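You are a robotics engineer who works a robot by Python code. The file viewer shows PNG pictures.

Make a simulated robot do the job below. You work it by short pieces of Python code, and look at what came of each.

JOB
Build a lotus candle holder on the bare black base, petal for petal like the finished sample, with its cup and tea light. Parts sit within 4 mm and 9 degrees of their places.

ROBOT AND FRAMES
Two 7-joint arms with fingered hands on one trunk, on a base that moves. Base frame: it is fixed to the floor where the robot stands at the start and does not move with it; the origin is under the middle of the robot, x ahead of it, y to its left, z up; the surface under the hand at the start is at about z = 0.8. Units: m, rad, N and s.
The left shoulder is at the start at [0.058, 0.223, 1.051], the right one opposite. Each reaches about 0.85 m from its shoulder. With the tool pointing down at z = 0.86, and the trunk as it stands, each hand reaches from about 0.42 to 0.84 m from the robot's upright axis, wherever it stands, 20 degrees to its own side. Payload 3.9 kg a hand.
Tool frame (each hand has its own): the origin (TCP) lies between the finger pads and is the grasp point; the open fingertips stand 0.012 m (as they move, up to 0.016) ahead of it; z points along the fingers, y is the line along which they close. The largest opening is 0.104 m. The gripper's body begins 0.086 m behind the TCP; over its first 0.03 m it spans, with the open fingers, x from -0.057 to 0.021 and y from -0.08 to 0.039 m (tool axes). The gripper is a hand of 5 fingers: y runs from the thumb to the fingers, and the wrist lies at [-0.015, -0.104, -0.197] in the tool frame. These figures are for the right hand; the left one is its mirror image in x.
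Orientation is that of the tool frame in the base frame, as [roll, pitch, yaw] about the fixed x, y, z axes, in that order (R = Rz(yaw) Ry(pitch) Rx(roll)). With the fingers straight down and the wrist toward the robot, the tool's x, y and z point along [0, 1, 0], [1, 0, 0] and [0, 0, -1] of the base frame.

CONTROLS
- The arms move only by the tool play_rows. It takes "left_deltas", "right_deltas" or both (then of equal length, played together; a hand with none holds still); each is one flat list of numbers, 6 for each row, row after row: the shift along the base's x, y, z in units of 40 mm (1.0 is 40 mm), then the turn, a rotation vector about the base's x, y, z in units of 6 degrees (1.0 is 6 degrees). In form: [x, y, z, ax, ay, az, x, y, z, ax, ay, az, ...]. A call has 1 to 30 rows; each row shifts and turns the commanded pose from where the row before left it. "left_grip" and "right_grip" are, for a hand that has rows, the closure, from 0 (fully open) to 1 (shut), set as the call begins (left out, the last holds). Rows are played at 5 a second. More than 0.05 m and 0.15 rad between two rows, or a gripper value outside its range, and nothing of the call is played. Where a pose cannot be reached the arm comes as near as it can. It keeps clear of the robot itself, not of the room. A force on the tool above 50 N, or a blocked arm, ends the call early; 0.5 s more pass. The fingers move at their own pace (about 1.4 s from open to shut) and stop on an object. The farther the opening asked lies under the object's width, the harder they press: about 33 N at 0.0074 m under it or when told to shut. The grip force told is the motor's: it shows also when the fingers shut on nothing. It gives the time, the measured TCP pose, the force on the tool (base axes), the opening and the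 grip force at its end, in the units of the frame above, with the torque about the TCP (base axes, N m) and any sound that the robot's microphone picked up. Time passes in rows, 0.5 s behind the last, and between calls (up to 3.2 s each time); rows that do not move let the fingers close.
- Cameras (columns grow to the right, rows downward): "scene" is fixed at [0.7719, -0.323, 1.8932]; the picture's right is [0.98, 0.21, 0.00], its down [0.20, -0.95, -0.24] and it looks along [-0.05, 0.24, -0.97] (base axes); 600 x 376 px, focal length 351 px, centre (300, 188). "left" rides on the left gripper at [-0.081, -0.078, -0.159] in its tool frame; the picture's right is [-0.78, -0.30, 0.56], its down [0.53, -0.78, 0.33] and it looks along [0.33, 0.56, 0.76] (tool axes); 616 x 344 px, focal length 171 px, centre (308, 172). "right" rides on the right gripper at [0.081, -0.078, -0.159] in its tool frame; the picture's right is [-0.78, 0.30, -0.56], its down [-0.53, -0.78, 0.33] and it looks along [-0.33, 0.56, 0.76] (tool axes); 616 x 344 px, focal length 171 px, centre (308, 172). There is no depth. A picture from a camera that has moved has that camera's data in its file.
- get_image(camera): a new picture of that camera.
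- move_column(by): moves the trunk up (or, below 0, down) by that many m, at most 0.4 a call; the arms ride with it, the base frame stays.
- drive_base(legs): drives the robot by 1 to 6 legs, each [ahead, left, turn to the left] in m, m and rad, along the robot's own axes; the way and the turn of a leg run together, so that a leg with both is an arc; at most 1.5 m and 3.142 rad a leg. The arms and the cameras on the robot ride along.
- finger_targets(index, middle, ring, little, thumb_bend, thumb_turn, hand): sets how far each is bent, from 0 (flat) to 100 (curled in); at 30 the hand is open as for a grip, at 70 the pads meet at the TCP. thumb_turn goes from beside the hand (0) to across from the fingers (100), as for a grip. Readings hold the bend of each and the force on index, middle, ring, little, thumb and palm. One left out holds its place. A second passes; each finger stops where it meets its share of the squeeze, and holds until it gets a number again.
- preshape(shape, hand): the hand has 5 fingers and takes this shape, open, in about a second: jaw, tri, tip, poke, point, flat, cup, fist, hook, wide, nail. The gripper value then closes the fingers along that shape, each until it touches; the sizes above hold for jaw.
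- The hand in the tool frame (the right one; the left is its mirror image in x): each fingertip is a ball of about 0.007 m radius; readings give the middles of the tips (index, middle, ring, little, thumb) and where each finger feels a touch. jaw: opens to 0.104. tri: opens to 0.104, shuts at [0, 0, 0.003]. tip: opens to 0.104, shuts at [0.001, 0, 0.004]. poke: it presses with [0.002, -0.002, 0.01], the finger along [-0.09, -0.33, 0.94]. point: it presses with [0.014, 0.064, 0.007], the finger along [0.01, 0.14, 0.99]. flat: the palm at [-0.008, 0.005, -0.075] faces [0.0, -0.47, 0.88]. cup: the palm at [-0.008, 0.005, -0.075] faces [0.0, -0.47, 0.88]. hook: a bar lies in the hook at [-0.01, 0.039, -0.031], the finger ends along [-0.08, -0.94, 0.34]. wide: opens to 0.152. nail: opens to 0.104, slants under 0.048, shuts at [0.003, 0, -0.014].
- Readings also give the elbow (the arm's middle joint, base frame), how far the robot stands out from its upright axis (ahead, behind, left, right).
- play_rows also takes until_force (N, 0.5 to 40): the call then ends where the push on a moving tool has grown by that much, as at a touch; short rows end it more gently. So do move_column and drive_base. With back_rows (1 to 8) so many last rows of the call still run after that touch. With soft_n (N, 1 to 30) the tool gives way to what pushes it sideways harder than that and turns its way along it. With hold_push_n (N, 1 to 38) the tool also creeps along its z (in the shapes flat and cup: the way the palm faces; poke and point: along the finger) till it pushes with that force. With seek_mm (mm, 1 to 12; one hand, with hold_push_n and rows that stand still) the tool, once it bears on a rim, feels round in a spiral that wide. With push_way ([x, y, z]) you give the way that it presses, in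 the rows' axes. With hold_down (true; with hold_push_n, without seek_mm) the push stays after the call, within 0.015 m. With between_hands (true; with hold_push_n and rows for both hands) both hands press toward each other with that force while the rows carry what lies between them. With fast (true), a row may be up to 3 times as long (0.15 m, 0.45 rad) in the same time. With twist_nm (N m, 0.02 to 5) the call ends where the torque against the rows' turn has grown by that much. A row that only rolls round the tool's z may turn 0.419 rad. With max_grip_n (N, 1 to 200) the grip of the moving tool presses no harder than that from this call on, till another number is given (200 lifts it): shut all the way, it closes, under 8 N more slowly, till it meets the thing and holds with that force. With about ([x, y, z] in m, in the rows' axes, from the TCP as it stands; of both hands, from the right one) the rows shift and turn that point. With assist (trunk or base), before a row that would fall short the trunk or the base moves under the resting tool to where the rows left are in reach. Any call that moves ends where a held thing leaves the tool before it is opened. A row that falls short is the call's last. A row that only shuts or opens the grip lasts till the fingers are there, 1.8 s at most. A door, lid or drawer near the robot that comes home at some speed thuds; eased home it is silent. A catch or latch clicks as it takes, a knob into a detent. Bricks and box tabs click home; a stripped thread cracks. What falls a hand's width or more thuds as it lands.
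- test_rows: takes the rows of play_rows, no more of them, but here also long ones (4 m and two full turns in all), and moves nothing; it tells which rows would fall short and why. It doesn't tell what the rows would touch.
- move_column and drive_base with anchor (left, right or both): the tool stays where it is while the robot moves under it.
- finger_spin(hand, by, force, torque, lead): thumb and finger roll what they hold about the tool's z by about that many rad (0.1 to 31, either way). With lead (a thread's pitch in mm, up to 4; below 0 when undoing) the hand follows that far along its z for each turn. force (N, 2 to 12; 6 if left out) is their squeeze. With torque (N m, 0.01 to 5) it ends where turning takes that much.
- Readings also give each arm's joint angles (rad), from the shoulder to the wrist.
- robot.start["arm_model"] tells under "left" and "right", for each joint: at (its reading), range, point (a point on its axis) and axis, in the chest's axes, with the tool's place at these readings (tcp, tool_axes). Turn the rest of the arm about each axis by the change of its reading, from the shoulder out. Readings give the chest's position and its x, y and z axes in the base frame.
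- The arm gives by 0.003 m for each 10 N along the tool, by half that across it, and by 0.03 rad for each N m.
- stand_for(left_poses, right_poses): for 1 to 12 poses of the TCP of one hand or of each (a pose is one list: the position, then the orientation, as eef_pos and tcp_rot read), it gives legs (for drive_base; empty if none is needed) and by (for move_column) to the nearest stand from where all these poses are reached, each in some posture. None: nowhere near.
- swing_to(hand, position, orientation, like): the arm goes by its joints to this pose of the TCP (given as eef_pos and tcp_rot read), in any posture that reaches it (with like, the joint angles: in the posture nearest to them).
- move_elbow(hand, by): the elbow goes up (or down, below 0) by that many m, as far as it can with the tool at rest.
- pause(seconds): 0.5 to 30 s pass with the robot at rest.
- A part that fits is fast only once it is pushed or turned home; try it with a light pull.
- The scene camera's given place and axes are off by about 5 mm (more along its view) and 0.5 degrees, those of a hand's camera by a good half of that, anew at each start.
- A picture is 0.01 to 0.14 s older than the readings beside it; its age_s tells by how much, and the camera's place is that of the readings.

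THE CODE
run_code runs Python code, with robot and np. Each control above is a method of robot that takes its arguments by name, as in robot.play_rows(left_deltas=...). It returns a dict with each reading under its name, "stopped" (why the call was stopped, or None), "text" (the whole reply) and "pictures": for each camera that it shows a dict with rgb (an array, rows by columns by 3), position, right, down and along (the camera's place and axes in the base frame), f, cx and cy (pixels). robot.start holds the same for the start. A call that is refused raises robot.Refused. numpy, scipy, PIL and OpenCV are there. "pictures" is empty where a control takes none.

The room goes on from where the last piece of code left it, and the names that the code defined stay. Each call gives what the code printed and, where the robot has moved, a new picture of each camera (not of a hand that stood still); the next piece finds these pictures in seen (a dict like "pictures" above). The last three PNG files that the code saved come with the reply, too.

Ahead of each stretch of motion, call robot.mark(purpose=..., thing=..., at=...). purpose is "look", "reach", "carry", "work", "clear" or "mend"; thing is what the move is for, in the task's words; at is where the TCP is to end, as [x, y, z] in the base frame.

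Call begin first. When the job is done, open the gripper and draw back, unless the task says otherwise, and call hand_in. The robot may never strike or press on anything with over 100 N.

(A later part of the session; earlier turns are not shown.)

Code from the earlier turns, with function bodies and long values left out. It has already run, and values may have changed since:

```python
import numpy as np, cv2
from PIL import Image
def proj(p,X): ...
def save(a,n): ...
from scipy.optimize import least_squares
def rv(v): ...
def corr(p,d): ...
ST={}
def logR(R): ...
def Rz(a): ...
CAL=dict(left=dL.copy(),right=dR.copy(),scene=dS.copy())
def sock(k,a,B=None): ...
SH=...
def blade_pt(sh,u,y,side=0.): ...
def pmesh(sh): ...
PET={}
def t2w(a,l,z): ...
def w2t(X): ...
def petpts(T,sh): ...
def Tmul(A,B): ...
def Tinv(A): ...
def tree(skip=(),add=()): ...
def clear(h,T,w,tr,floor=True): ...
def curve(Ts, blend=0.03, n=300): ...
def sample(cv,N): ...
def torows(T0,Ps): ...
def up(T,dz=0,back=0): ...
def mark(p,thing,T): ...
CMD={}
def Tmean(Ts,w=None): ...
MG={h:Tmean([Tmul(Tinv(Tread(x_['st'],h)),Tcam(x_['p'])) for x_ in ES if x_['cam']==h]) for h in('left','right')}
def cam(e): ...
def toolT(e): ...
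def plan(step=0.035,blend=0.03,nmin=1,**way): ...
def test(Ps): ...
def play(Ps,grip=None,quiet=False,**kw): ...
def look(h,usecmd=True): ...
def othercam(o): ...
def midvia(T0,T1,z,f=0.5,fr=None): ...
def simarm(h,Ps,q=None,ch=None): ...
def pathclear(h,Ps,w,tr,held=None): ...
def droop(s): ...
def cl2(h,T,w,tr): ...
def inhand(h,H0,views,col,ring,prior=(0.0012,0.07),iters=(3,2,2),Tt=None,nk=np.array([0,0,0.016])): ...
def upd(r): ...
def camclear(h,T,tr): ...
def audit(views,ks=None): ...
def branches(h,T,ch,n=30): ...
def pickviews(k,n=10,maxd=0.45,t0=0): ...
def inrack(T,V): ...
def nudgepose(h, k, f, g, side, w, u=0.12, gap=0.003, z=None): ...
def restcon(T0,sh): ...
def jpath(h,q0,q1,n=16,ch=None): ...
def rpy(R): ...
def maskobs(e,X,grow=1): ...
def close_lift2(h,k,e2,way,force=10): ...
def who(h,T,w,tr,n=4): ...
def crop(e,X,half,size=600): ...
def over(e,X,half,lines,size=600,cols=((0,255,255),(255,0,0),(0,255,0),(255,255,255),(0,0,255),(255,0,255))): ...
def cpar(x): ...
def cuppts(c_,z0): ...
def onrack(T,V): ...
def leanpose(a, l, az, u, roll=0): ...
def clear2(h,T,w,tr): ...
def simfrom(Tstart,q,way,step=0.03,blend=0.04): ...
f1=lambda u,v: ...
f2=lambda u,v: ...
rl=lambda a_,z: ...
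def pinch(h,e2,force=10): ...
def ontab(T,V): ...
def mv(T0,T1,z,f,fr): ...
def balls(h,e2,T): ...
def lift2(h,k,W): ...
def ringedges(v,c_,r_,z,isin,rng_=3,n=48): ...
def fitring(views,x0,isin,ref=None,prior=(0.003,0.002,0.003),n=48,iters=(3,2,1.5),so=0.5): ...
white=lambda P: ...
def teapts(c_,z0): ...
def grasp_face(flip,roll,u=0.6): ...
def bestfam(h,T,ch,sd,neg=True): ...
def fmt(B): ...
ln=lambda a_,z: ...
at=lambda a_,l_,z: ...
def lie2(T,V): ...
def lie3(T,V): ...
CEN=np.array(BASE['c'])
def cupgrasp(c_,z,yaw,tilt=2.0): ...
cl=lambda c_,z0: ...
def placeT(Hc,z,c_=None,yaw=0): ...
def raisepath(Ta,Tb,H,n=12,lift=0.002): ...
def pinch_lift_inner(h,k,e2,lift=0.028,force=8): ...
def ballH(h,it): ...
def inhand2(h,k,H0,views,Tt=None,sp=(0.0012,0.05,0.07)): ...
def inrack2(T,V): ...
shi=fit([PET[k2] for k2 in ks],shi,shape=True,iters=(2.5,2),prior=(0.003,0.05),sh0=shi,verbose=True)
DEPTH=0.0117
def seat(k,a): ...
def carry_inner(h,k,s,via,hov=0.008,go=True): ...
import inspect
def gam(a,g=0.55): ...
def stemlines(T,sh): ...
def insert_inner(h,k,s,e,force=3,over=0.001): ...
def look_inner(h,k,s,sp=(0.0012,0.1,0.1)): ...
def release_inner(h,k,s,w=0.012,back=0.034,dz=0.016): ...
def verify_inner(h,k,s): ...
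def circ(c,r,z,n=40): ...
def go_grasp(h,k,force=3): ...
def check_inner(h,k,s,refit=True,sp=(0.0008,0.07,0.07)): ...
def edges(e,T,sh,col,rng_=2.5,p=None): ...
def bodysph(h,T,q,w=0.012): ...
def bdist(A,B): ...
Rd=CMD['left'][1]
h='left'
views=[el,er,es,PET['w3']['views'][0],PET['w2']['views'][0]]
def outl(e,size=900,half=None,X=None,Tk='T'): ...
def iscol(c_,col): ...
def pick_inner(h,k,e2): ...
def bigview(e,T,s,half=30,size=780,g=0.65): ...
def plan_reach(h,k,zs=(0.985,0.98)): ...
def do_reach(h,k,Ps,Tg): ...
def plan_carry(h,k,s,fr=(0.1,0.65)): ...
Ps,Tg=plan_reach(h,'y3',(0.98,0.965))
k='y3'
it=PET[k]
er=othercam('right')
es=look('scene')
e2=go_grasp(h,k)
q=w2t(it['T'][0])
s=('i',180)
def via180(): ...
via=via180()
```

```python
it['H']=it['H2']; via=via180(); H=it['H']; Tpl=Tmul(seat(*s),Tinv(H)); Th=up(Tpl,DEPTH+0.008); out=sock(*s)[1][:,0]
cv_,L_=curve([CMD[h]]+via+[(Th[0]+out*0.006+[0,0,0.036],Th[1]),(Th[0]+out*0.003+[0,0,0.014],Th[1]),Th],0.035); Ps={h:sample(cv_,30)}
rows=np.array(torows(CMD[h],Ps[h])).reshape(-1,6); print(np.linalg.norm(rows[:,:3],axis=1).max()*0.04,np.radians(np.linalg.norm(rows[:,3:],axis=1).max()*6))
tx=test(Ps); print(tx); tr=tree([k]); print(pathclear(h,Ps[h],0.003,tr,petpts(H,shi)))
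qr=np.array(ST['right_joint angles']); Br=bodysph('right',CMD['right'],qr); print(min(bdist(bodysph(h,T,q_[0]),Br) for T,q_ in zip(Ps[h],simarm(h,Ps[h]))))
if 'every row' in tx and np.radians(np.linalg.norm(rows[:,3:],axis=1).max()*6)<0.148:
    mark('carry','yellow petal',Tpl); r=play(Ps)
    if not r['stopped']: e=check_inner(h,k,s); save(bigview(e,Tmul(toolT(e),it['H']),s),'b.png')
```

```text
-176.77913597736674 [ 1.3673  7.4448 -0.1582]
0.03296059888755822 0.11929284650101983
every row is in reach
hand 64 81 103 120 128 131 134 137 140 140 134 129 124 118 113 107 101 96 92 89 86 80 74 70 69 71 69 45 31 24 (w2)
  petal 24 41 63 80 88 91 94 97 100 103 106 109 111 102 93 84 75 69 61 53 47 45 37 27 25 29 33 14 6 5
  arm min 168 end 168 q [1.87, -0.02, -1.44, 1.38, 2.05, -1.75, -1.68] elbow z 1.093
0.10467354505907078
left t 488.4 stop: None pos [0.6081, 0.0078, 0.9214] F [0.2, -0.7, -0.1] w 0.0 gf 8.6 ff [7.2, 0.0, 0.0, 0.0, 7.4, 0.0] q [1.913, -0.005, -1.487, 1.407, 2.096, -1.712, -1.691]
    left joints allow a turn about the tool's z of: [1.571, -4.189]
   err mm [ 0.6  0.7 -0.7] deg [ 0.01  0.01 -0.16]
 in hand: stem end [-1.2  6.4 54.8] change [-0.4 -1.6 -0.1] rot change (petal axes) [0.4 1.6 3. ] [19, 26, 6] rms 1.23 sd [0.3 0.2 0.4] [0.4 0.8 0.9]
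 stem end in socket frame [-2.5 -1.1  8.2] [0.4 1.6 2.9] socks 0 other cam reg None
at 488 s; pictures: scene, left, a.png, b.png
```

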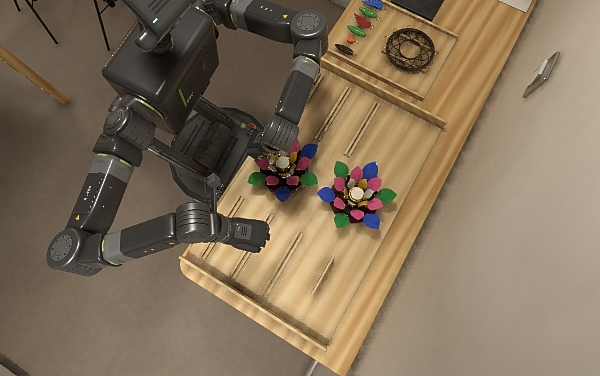

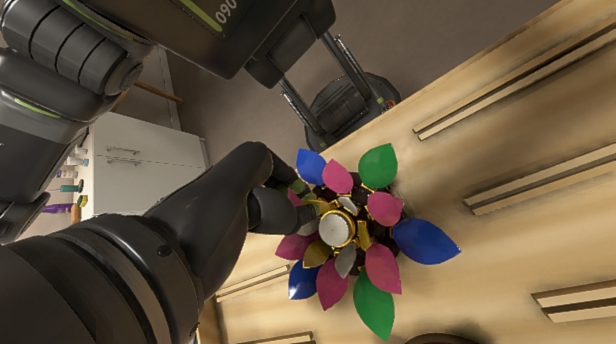

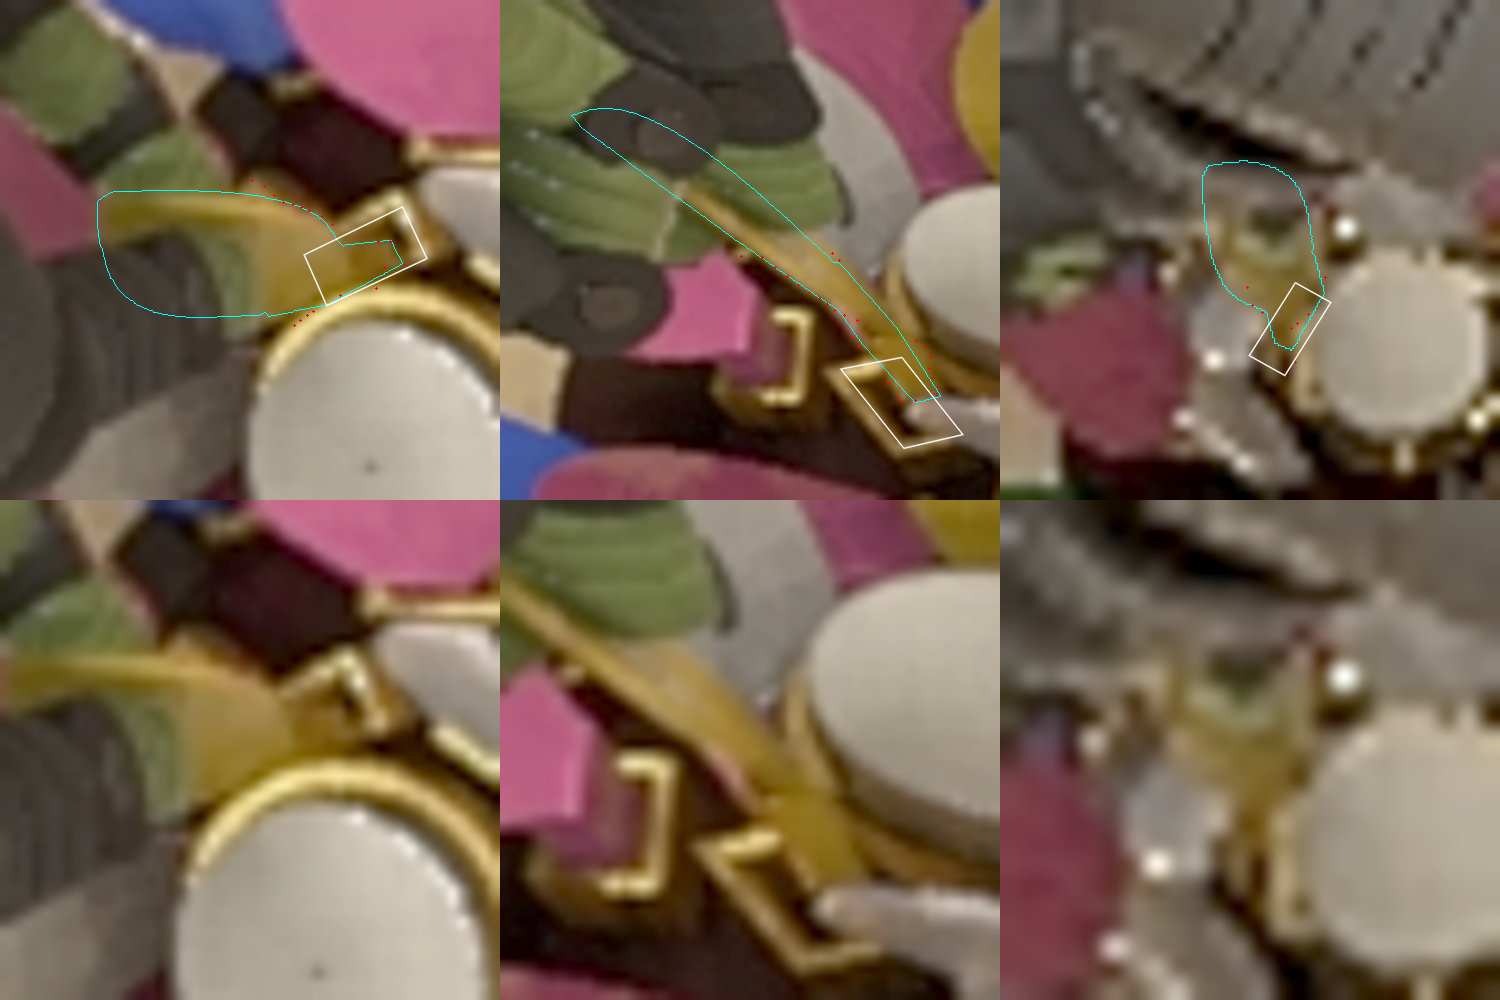

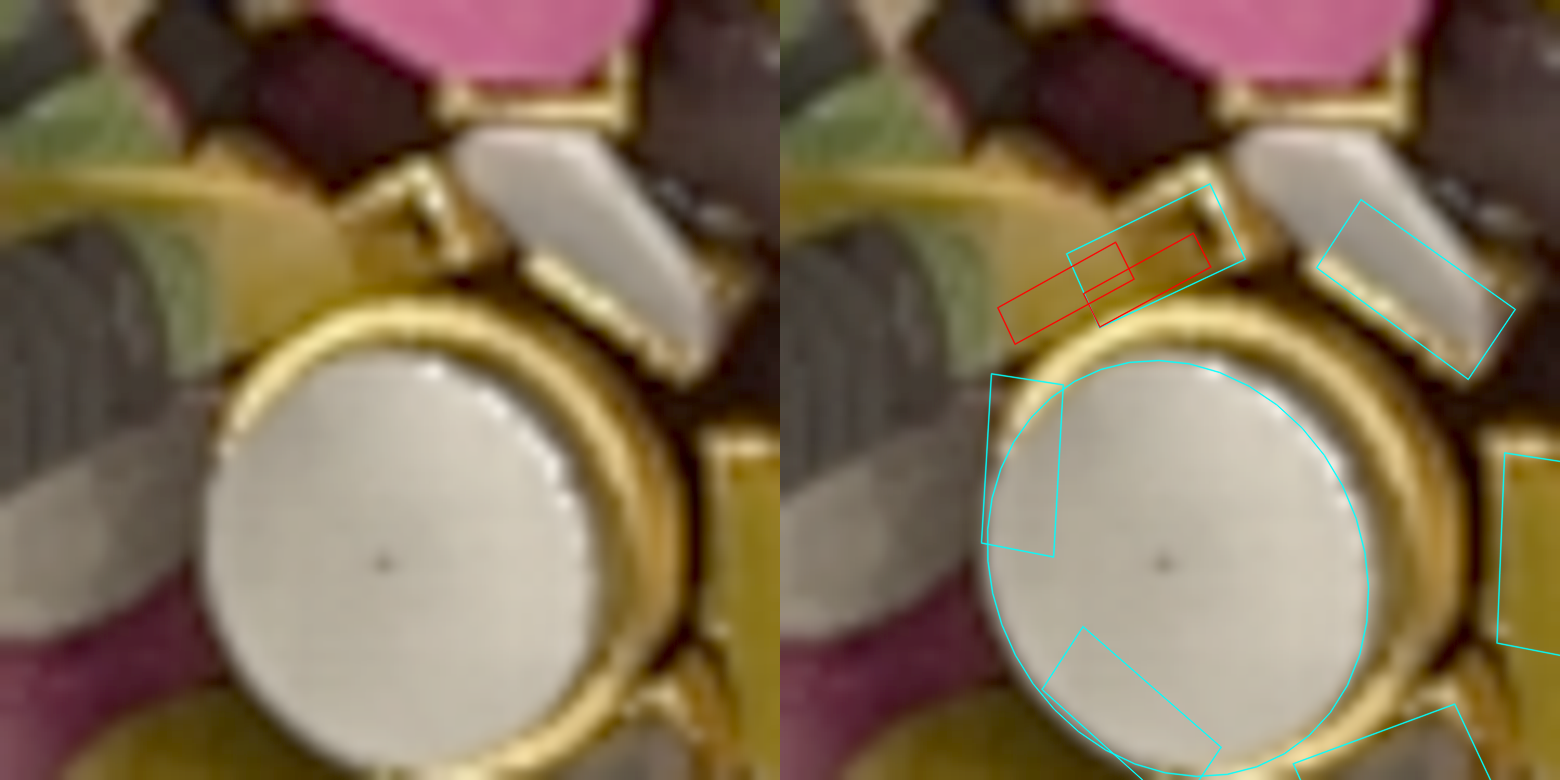

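```python
def petreg(e,skip=()):
    L=MG[e['cam']][1].T@(-MG[e['cam']][0])
    for rg in(2.5,1.5):
        obs=[]
        for kk,it_ in PET.items():
            if it_.get('placed') and kk not in skip and it_['col']!='yellow':
                T=it_.get('Tm',it_['T']); ed=edges(e,T,SH[it_['ring']],it_['col'],rg)
                if ed is not None: obs.append((T[0]+pmesh(SH[it_['ring']])[0][ed[:,0].astype(int)]@T[1].T,ed))
        X=np.vstack([o[0] for o in obs]); ed=np.vstack([o[1] for o in obs])
        f=lambda d:np.r_[(((proj(corr(e['p'],CAL[e['cam']]+d[:6]),X)-ed[:,1:3])*ed[:,3:5]).sum(1)+d[6])/1.0,(d[:3]+np.cross(d[3:6],L))/0.0008,d[3:6]/0.002]
        sol=least_squares(f,np.zeros(7),loss='soft_l1',x_scale=[1e-3]*6+[.3]); e['d']=sol.x[:6]
    return len(ed),np.round(sol.x[6],2)
# refresh the seated petals' measured poses from several earlier views
VW=[views[0],views[1],views[3],views[4],PET['w1']['views'][0],PET['y1']['views'][0],PET['y2']['views'][0]]
audit(VW,[kk for kk in PET if PET[kk]['ring']!='i'])
T_before=toolT(e); print(petreg(e)); print('tool shift in socket frame',np.round(sock(*s)[1].T@(toolT(e)[0]-T_before[0])*1000,1))
eo=it['cv'][1]; print(petreg(eo))
Tt=toolT(e); H3=inhand2(h,k,it['H'],[e,eo],Tt=Tt,sp=(0.0008,0.07,0.07))
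for x_ in(it['H0'],it['H'],H3): E_=Tmul(Tinv(sock(*s)),Tmul(Tt,x_)); print(np.round(E_[0]*1000,1),np.round(np.degrees(logR(E_[1])),1))
save(np.vstack([bigview(e,Tmul(Tt,H3),s,half=22,size=650),bigview(eo,Tmul(Tt,H3),s,half=28,size=650)]),'a.png')
```

```text
b1 ('o', 180) stem end [-0.2  0.3 -9.6] tilt [-0.6  3.  -0.7] [14, 20, 45, 52, 52, 60, 49]
  b2 ('o', 60) stem end [-0.8  0.6 -8.4] tilt [ 0.5  3.8 -0.4] [53, 37, 53, 4, 40, 35, 44]
  b3 ('o', -60) stem end [ 0.   1.2 -9.6] tilt [1.8 1.7 0.4] [18, 52, 0, 42, 0, 46, 59]
  g1 ('o', 120) stem end [ 0.3  0.5 -9.1] tilt [0.7 2.5 0.5] [50, 17, 59, 46, 58, 43, 0]
  g2 ('o', 0) stem end [-0.5 -0.6 -9. ] tilt [-1.4  3.8 -0.3] [56, 36, 46, 35, 37, 0, 48]
  g3 ('o', -120) stem end [-0.7 -0.  -9.4] tilt [-0.5  3.1 -0.5] [1, 55, 48, 56, 46, 58, 46]
  p1 ('m', 90) stem end [-1.  -0.7 -9.9] tilt [0.2 3.6 1.3] [35, 39, 47, 17, 61, 43, 8]
  p2 ('m', -90) stem end [  0.5  -0.1 -11.8] tilt [0.2 1.  0.5] [22, 11, 48, 57, 15, 51, 41]
  p3 ('m', 150) stem end [  0.    0.2 -10.9] tilt [-0.6  2.3 -1.6] [40, 31, 55, 39, 39, 44, 48]
  p4 ('m', 30) stem end [ -0.7   0.5 -10.9] tilt [-0.4  3.2 -0.4] [25, 46, 53, 36, 37, 30, 58]
  p5 ('m', -150) stem end [ -0.5  -0.5 -11. ] tilt [0.1 3.2 0.6] [21, 38, 41, 26, 49, 48, 48]
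  p6 ('m', -30) stem end [ -0.4   0.1 -10.8] tilt [-0.1  2.4 -0.3] [60, 34, 16, 51, 32, 9, 55]
(505, np.float64(0.27))
tool shift in socket frame [-0.8  0.3  0.3]
(436, np.float64(0.31))
 in hand: stem end [-1.4  6.1 54.4] change [-0.2 -0.3 -0.4] rot change (petal axes) [ 0.   0.2 -0.3] [18, 28] rms 1.30 sd [0.4 0.2 0.5] [0.4 0.8 0.9]
[-1.9 -0.3  7.9] [ 0.   0.  -0.1]
[-3.4 -0.8  8.5] [0.4 1.6 2.9]
[-3.5 -1.   8.9] [0.4 1.8 2.6]
at 488 s; pictures: a.png
```

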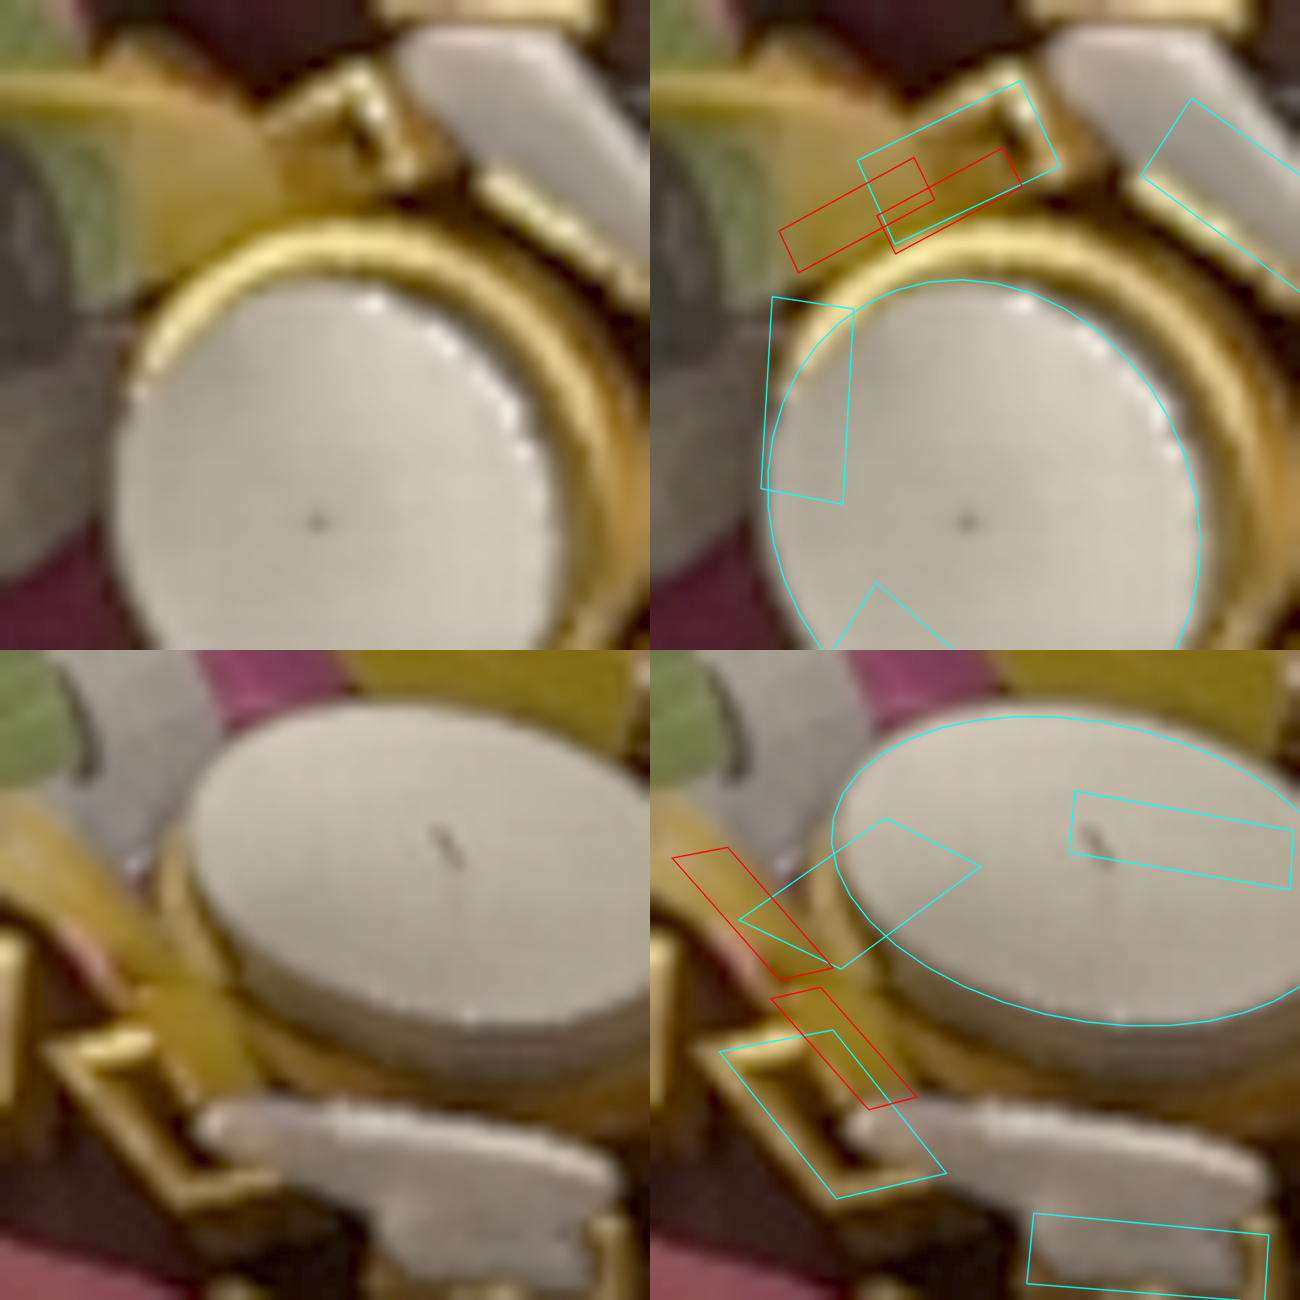

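```python
H=Tmean([it['H'],H3]); it['H']=(H[0]+H[1][:,0]*0.0003+H[1][:,1]*0.0003,H[1])
E_=insert_inner(h,k,s,e)
```

```text
None of 12 [-0.7, 0.7, 2.9] w 0.0 gf 7.5 [7.6, 0.0, 0.0, 0.0, 8.0, 0.0] []
 unchanged grip: stem end [  0.5  -0.1 -10.2] [-0.1  0.1 -0. ]
 in hand: stem end [-2.7  6.5 54.9] change [-1.7 -0.1  0.3] rot change (petal axes) [-1.9 -0.2 -3.9] [12, 13, 0] rms 0.62 sd [0.5 0.3 0.7] [0.8 1.8 1.4]
 fitted: stem end [  0.3  -1.8 -10.5] [-2.  -0.1 -3.9]
at 491 s; pictures: scene, left, a.png
```

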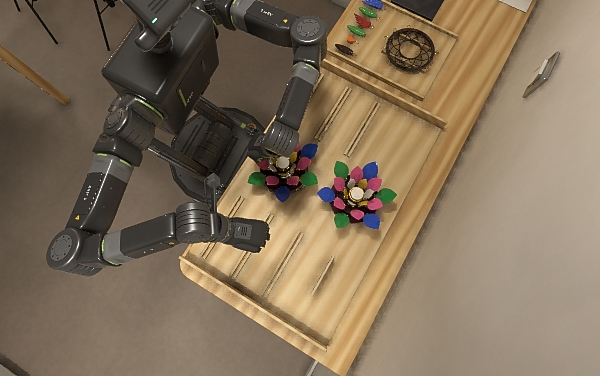

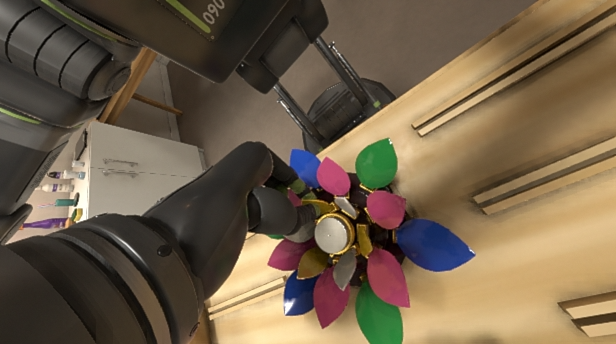

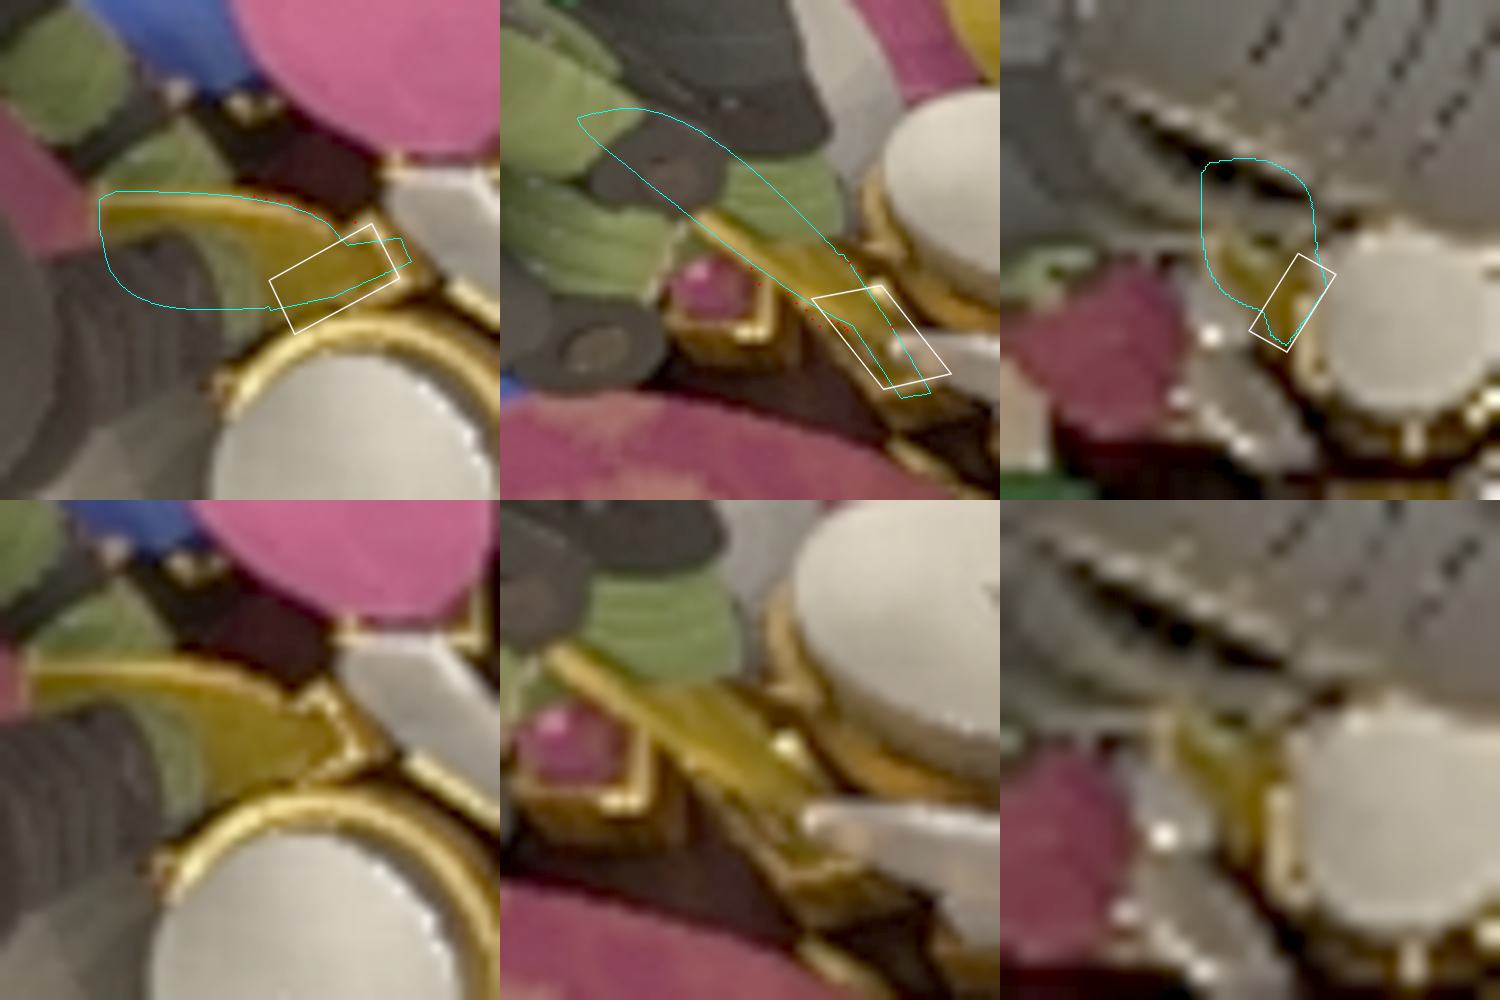

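```python
e=release_inner(h,k,s)
T0=CMD[h]; Tend=(t2w(-0.03,0.25,1.0),Rz(-100)@Rd)
Ps=plan(blend=0.035,left=[midvia(T0,Tend,0.99,0.15,0.1),Tend],right=[up(CMD['right'],0.02)]); print(len(Ps[h]),test(Ps)); print(pathclear(h,Ps[h],0.06,tree([])))
pr=cam(e); Te=toolT(e); Rc=Te[1].T@np.stack([pr['right'],pr['down'],pr['along']],1); tc=Te[1].T@(pr['position']-Te[0])
for yaw in(-140,-120,-100,-80,-60,-40,-20):
    T=(t2w(-0.03,0.22,1.0),Rz(yaw)@Rd); X=(np.r_[CEN,0.88]-T[0]-T[1]@tc)@(T[1]@Rc); X2=(np.array([0.879,-0.051,0.88])-T[0]-T[1]@tc)@(T[1]@Rc); print(yaw,(X[:2]/X[2]*171+[308,172]).round(),np.linalg.norm(X).round(2),(X2[:2]/X2[2]*171+[308,172]).round())
```

```text
opened 0.0117 [-0.1, 0.2, 0.1] [0.1, 0.1, 0.1, 0.0, 0.0, 0.1]
left t 494.1 stop: None pos [0.597, 0.0111, 0.9501] F [-0.4, 0.7, 0.5] w 0.0117 gf 0.0 ff [0.0, 0.1, 0.1, 0.0, 0.0, 0.1] q [1.943, -0.024, -1.44, 1.382, 2.149, -1.787, -1.7]
    left joints allow a turn about the tool's z of: [1.396, -4.363]
 placed y3 ('i', 180) [ -0.5   0.3 -12.2] [ 0.2  4.6 -2.1] [33, 44, 11]
15 every row is in reach
hand 38 55 65 68 73 81 91 99 104 111 120 131 143 150 153 (y3)
  arm min 201 end 219 q [1.97, 0.92, -1.41, 1.74, 2.29, -1.48, -0.9] elbow z 1.102
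-140 [262. 208.] 0.43 [232. 329.]
-120 [273. 178.] 0.43 [227. 269.]
-100 [290. 152.] 0.43 [232. 220.]
-80 [313. 130.] 0.41 [245. 179.]
-60 [342. 113.] 0.4 [264. 144.]
-40 [380. 104.] 0.37 [290. 113.]
-20 [427. 105.] 0.35 [325.  86.]
at 494 s; pictures: scene, left, a.png
```

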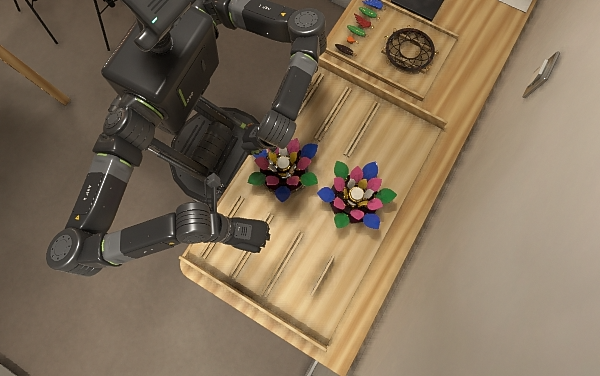

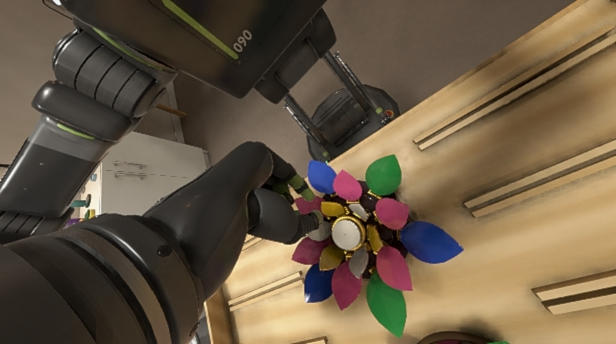

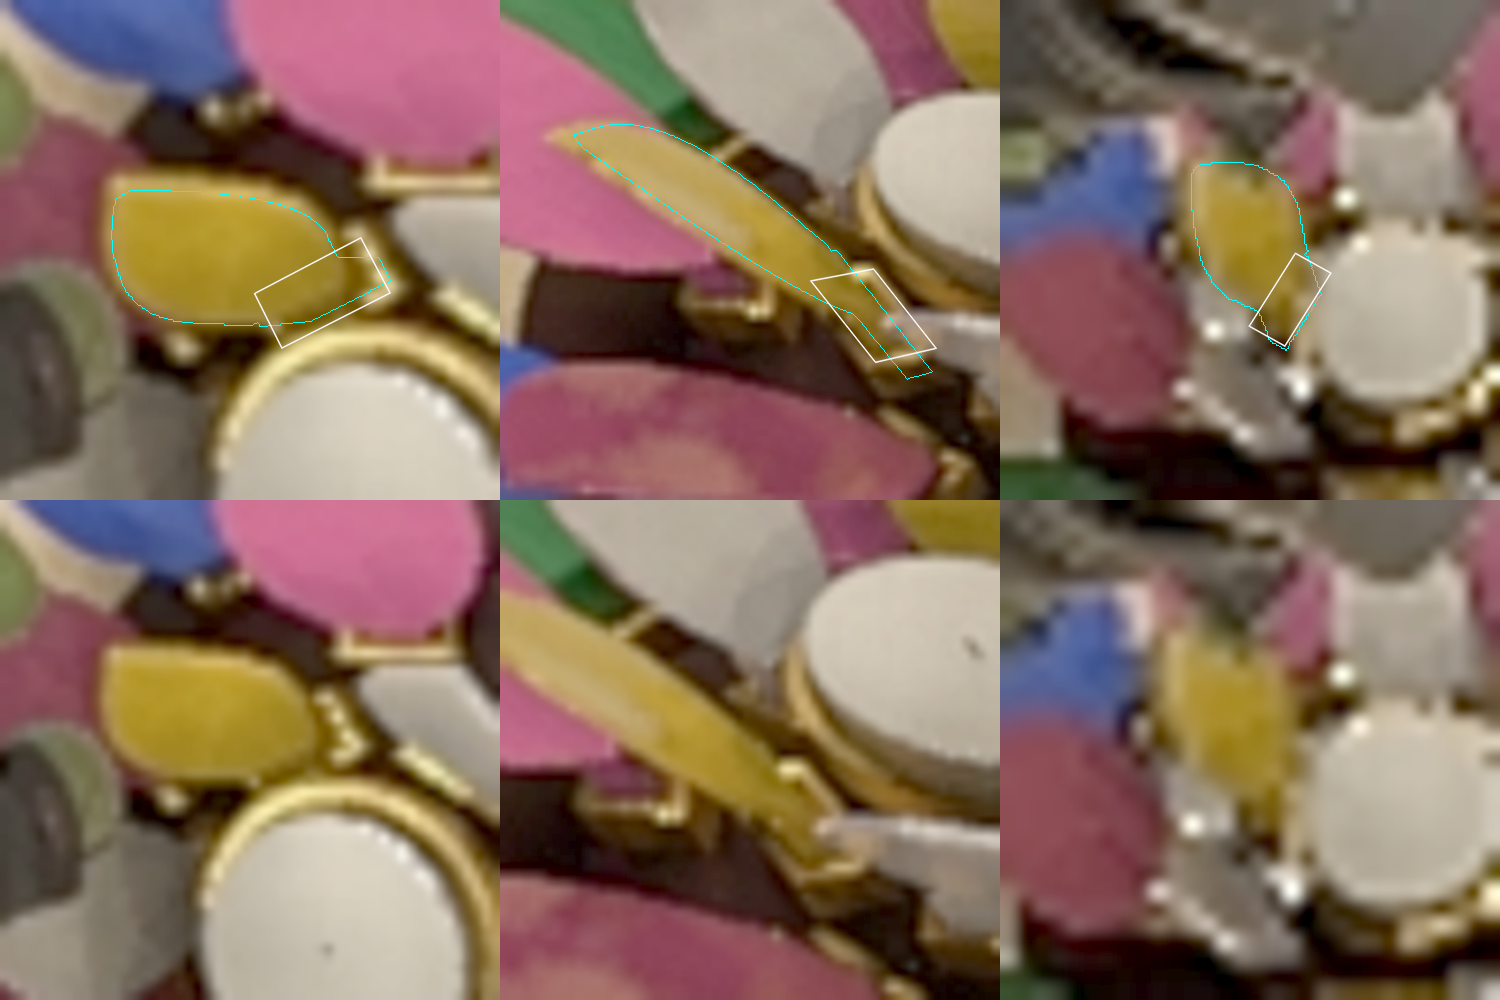

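```python
T0=CMD[h]; Tend=(t2w(-0.03,0.22,1.0),Rz(-40)@Rd)
Ps=plan(blend=0.035,left=[midvia(T0,Tend,0.995,0.15,0.1),Tend]); Ps['right']=[CMD['right']]*len(Ps['left']); tx=test(Ps); print(len(Ps[h]),tx); print(pathclear(h,Ps[h],0.104,tree([])))
Br=bodysph('right',CMD['right'],np.array(ST['right_joint angles']),0.104); dm=min(bdist(bodysph(h,T,q_[0],0.104),Br) for T,q_ in zip(Ps[h],simarm(h,Ps[h]))); print(dm,cl2('right',CMD['right'],0.104,tree([])))
if 'every row' in tx and dm>0.04 and min(clear(h,T,0.104,tree([]))[0] for T in Ps[h][:6])>0.015:
    mark('clear','lotus candle holder',Tend); r=play(Ps,grip={'left':0.104,'right':0.104})
```

```text
23 every row is in reach
hand 49 57 68 71 70 70 69 70 71 73 74 75 78 82 83 84 87 93 100 109 118 125 127 (p3)
  arm min 200 end 257 q [2.25, 1.0, -1.63, 2.15, 1.75, -1.13, 0.43] elbow z 1.143
0.11032338024928323 139 b3    148 b3    
left t 499.2 stop: None pos [0.6805, 0.215, 1.0014] F [-0.5, -0.2, -0.1] w 0.1018 gf 0.0 ff [0.0, 0.1, 0.0, 0.0, 0.0, 0.1] q [2.257, 1.002, -1.63, 2.155, 1.749, -1.134, 0.435]
right t 499.2 stop: None pos [0.6303, -0.2359, 0.9807] F [-0.3, -0.6, -0.6] w 0.0944 gf 0.0 ff [0.0, 0.0, 0.0, 0.0, 0.1, 0.0] q [2.217, 1.328, -1.677, 1.998, 1.606, -1.236, 0.361]
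    left joints allow a turn about the tool's z of: [3.142, -3.142] | right joints allow a turn about the tool's z of: [2.793, -2.967]
   err mm [-1.2  0.7  1.4] deg [ 0.14 -0.03  0.13]
   err mm [0.7 0.8 0.7] deg [ 0.   -0.14 -0.07]
at 499 s; pictures: scene, right, left
```

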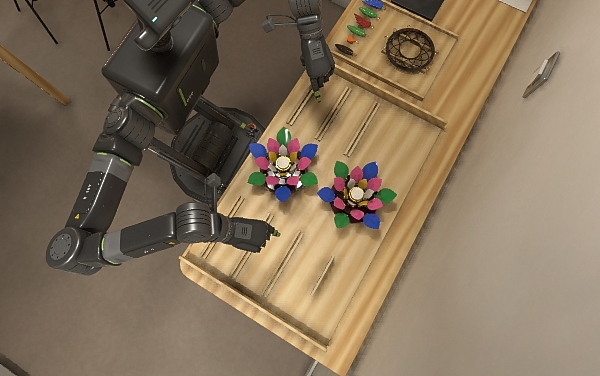

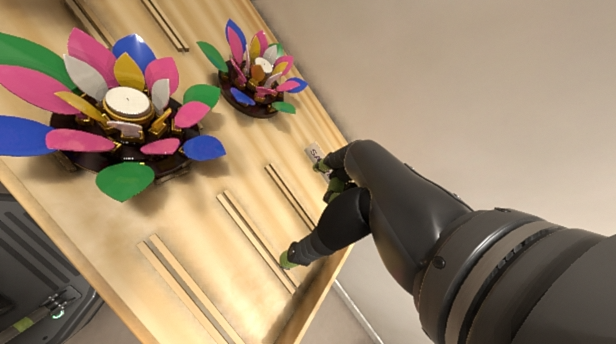

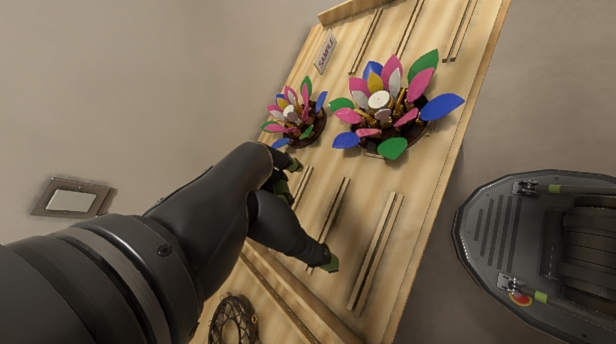

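```python
el=look('left'); er=look('right'); es=look('scene')
for x_ in(el,er,PET['y3']['views'][0]): print(petreg(x_))
VW=[el,er,es,PET['y3']['views'][0],PET['w1']['views'][0],PET['y1']['views'][0]]
audit(VW)
print('blade middle off its seat (mm), angle (deg):')
for kk,it_ in PET.items():
    T=it_['Tm']; S=seat(*it_['placed']); c_=blade_pt(SH[it_['ring']],np.array(0.3),np.array(0.))
    print(kk,it_['col'],it_['placed'],'%.1f'%(np.linalg.norm(T[0]+T[1]@c_-droop(it_['placed'])[0]-droop(it_['placed'])[1]@c_)*1000),'%.1f'%np.degrees(np.linalg.norm(logR(T[1]@S[1].T))))
# scene: build and sample side by side, many still frames averaged
acc=np.mean([robot.get_image(camera='scene')['pictures']['scene']['rgb'].astype(float) for _ in range(3)],0).astype(np.uint8)
def cr(img,X,half=48,size=760):
    c_=proj(cam(es),X); return np.array(Image.fromarray(img).crop((int(c_[0])-half,int(c_[1])-half,int(c_[0])+half,int(c_[1])+half)).resize((size,size),Image.BICUBIC))
save(np.hstack([cr(acc,np.r_[CEN,0.88]),cr(acc,np.array([0.879,-0.051,0.88]))]),'a.png')
save(np.hstack([outl(el,800,85),outl(er,800,125)]),'b.png')
s0=robot.start['pictures']['scene']['rgb']; save(np.hstack([np.array(Image.fromarray(x_).crop((160,0,480,376)).resize((800,940),Image.BICUBIC)) for x_ in(s0,acc)]),'c.png')
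```

```text
(512, np.float64(0.12))
(485, np.float64(0.45))
(542, np.float64(0.24))
  b1 ('o', 180) stem end [ 0.1  0.9 -9.3] tilt [ 0.7  2.4 -0.2] [53, 20, 38, 48, 53, 60]
  b2 ('o', 60) stem end [  0.9  -0.8 -10.2] tilt [-2.1  2.1 -1.1] [50, 24, 41, 58, 40, 35]
  b3 ('o', -60) stem end [-0.3  1.9 -9.6] tilt [2.4 2.1 0. ] [23, 53, 20, 29, 0, 46]
  g1 ('o', 120) stem end [-0.1  0.2 -8.2] tilt [0.1 2.7 0.5] [45, 17, 39, 57, 58, 43]
  g2 ('o', 0) stem end [-0.1 -0.8 -8.7] tilt [-0.8  3.3  0.4] [32, 36, 29, 44, 37, 0]
  g3 ('o', -120) stem end [-0.8 -0.3 -8.9] tilt [-0.3  3.5 -0.1] [33, 55, 33, 0, 46, 57]
  p1 ('m', 90) stem end [-1.4  0.1 -9.3] tilt [0.6 3.8 0.5] [26, 27, 31, 54, 61, 44]
  p2 ('m', -90) stem end [ -0.5   1.  -10.5] tilt [ 1.   2.7 -0.3] [39, 32, 15, 31, 14, 56]
  p3 ('m', 150) stem end [ -0.2  -0.1 -10.8] tilt [-0.6  2.9 -0.7] [29, 28, 29, 55, 41, 45]
  p4 ('m', 30) stem end [ -0.1   0.6 -10.9] tilt [ 0.1  2.2 -0.1] [39, 44, 30, 59, 36, 30]
  p5 ('m', -150) stem end [ -0.3  -0.5 -10.8] tilt [0.5 2.8 2.1] [44, 33, 29, 9, 48, 50]
  p6 ('m', -30) stem end [ -0.3   0.4 -11. ] tilt [1.6 3.1 2.7] [31, 42, 15, 44, 35, 12]
  y1 ('i', -60) stem end [  0.4  -0.1 -12.3] tilt [-0.3  3.   0.1] [41, 29, 0, 25, 12, 33]
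  y2 ('i', 60) stem end [  0.4  -0.1 -11. ] tilt [-0.3  3.  -1.9] [14, 43, 17, 35, 45, 45]
  y3 ('i', 180) stem end [ -1.2   0.7 -10.8] tilt [ 0.   4.7 -1.9] [26, 47, 18, 32, 3, 5]
  w1 ('i', -120) stem end [-2.1 -0.5 -9.4] tilt [-1.4  5.9 -0.4] [50, 28, 8, 20, 38, 0]
  w2 ('i', 120) stem end [-1.3  0.5 -9.3] tilt [ 0.3  5.4 -0.7] [12, 53, 20, 34, 38, 52]
  w3 ('i', 0) stem end [-0.6  0.8 -9.9] tilt [0.6 2.6 1.3] [43, 49, 4, 36, 20, 21]
blade middle off its seat (mm), angle (deg):
b1 blue ('o', 180) 1.3 2.6
b2 blue ('o', 60) 0.6 3.1
b3 blue ('o', -60) 1.3 3.2
g1 green ('o', 120) 2.2 2.8
g2 green ('o', 0) 1.6 3.4
g3 green ('o', -120) 1.4 3.5
p1 pink ('m', 90) 1.2 3.9
p2 pink ('m', -90) 0.8 2.9
p3 pink ('m', 150) 0.6 3.0
p4 pink ('m', 30) 0.9 2.2
p5 pink ('m', -150) 0.8 3.5
p6 pink ('m', -30) 0.8 4.5
y1 yellow ('i', -60) 0.7 3.0
y2 yellow ('i', 60) 0.9 3.6
y3 yellow ('i', 180) 0.9 5.1
w1 white ('i', -120) 2.1 6.1
w2 white ('i', 120) 2.2 5.5
w3 white ('i', 0) 2.1 3.0
at 504 s; pictures: a.png, b.png, c.png
```

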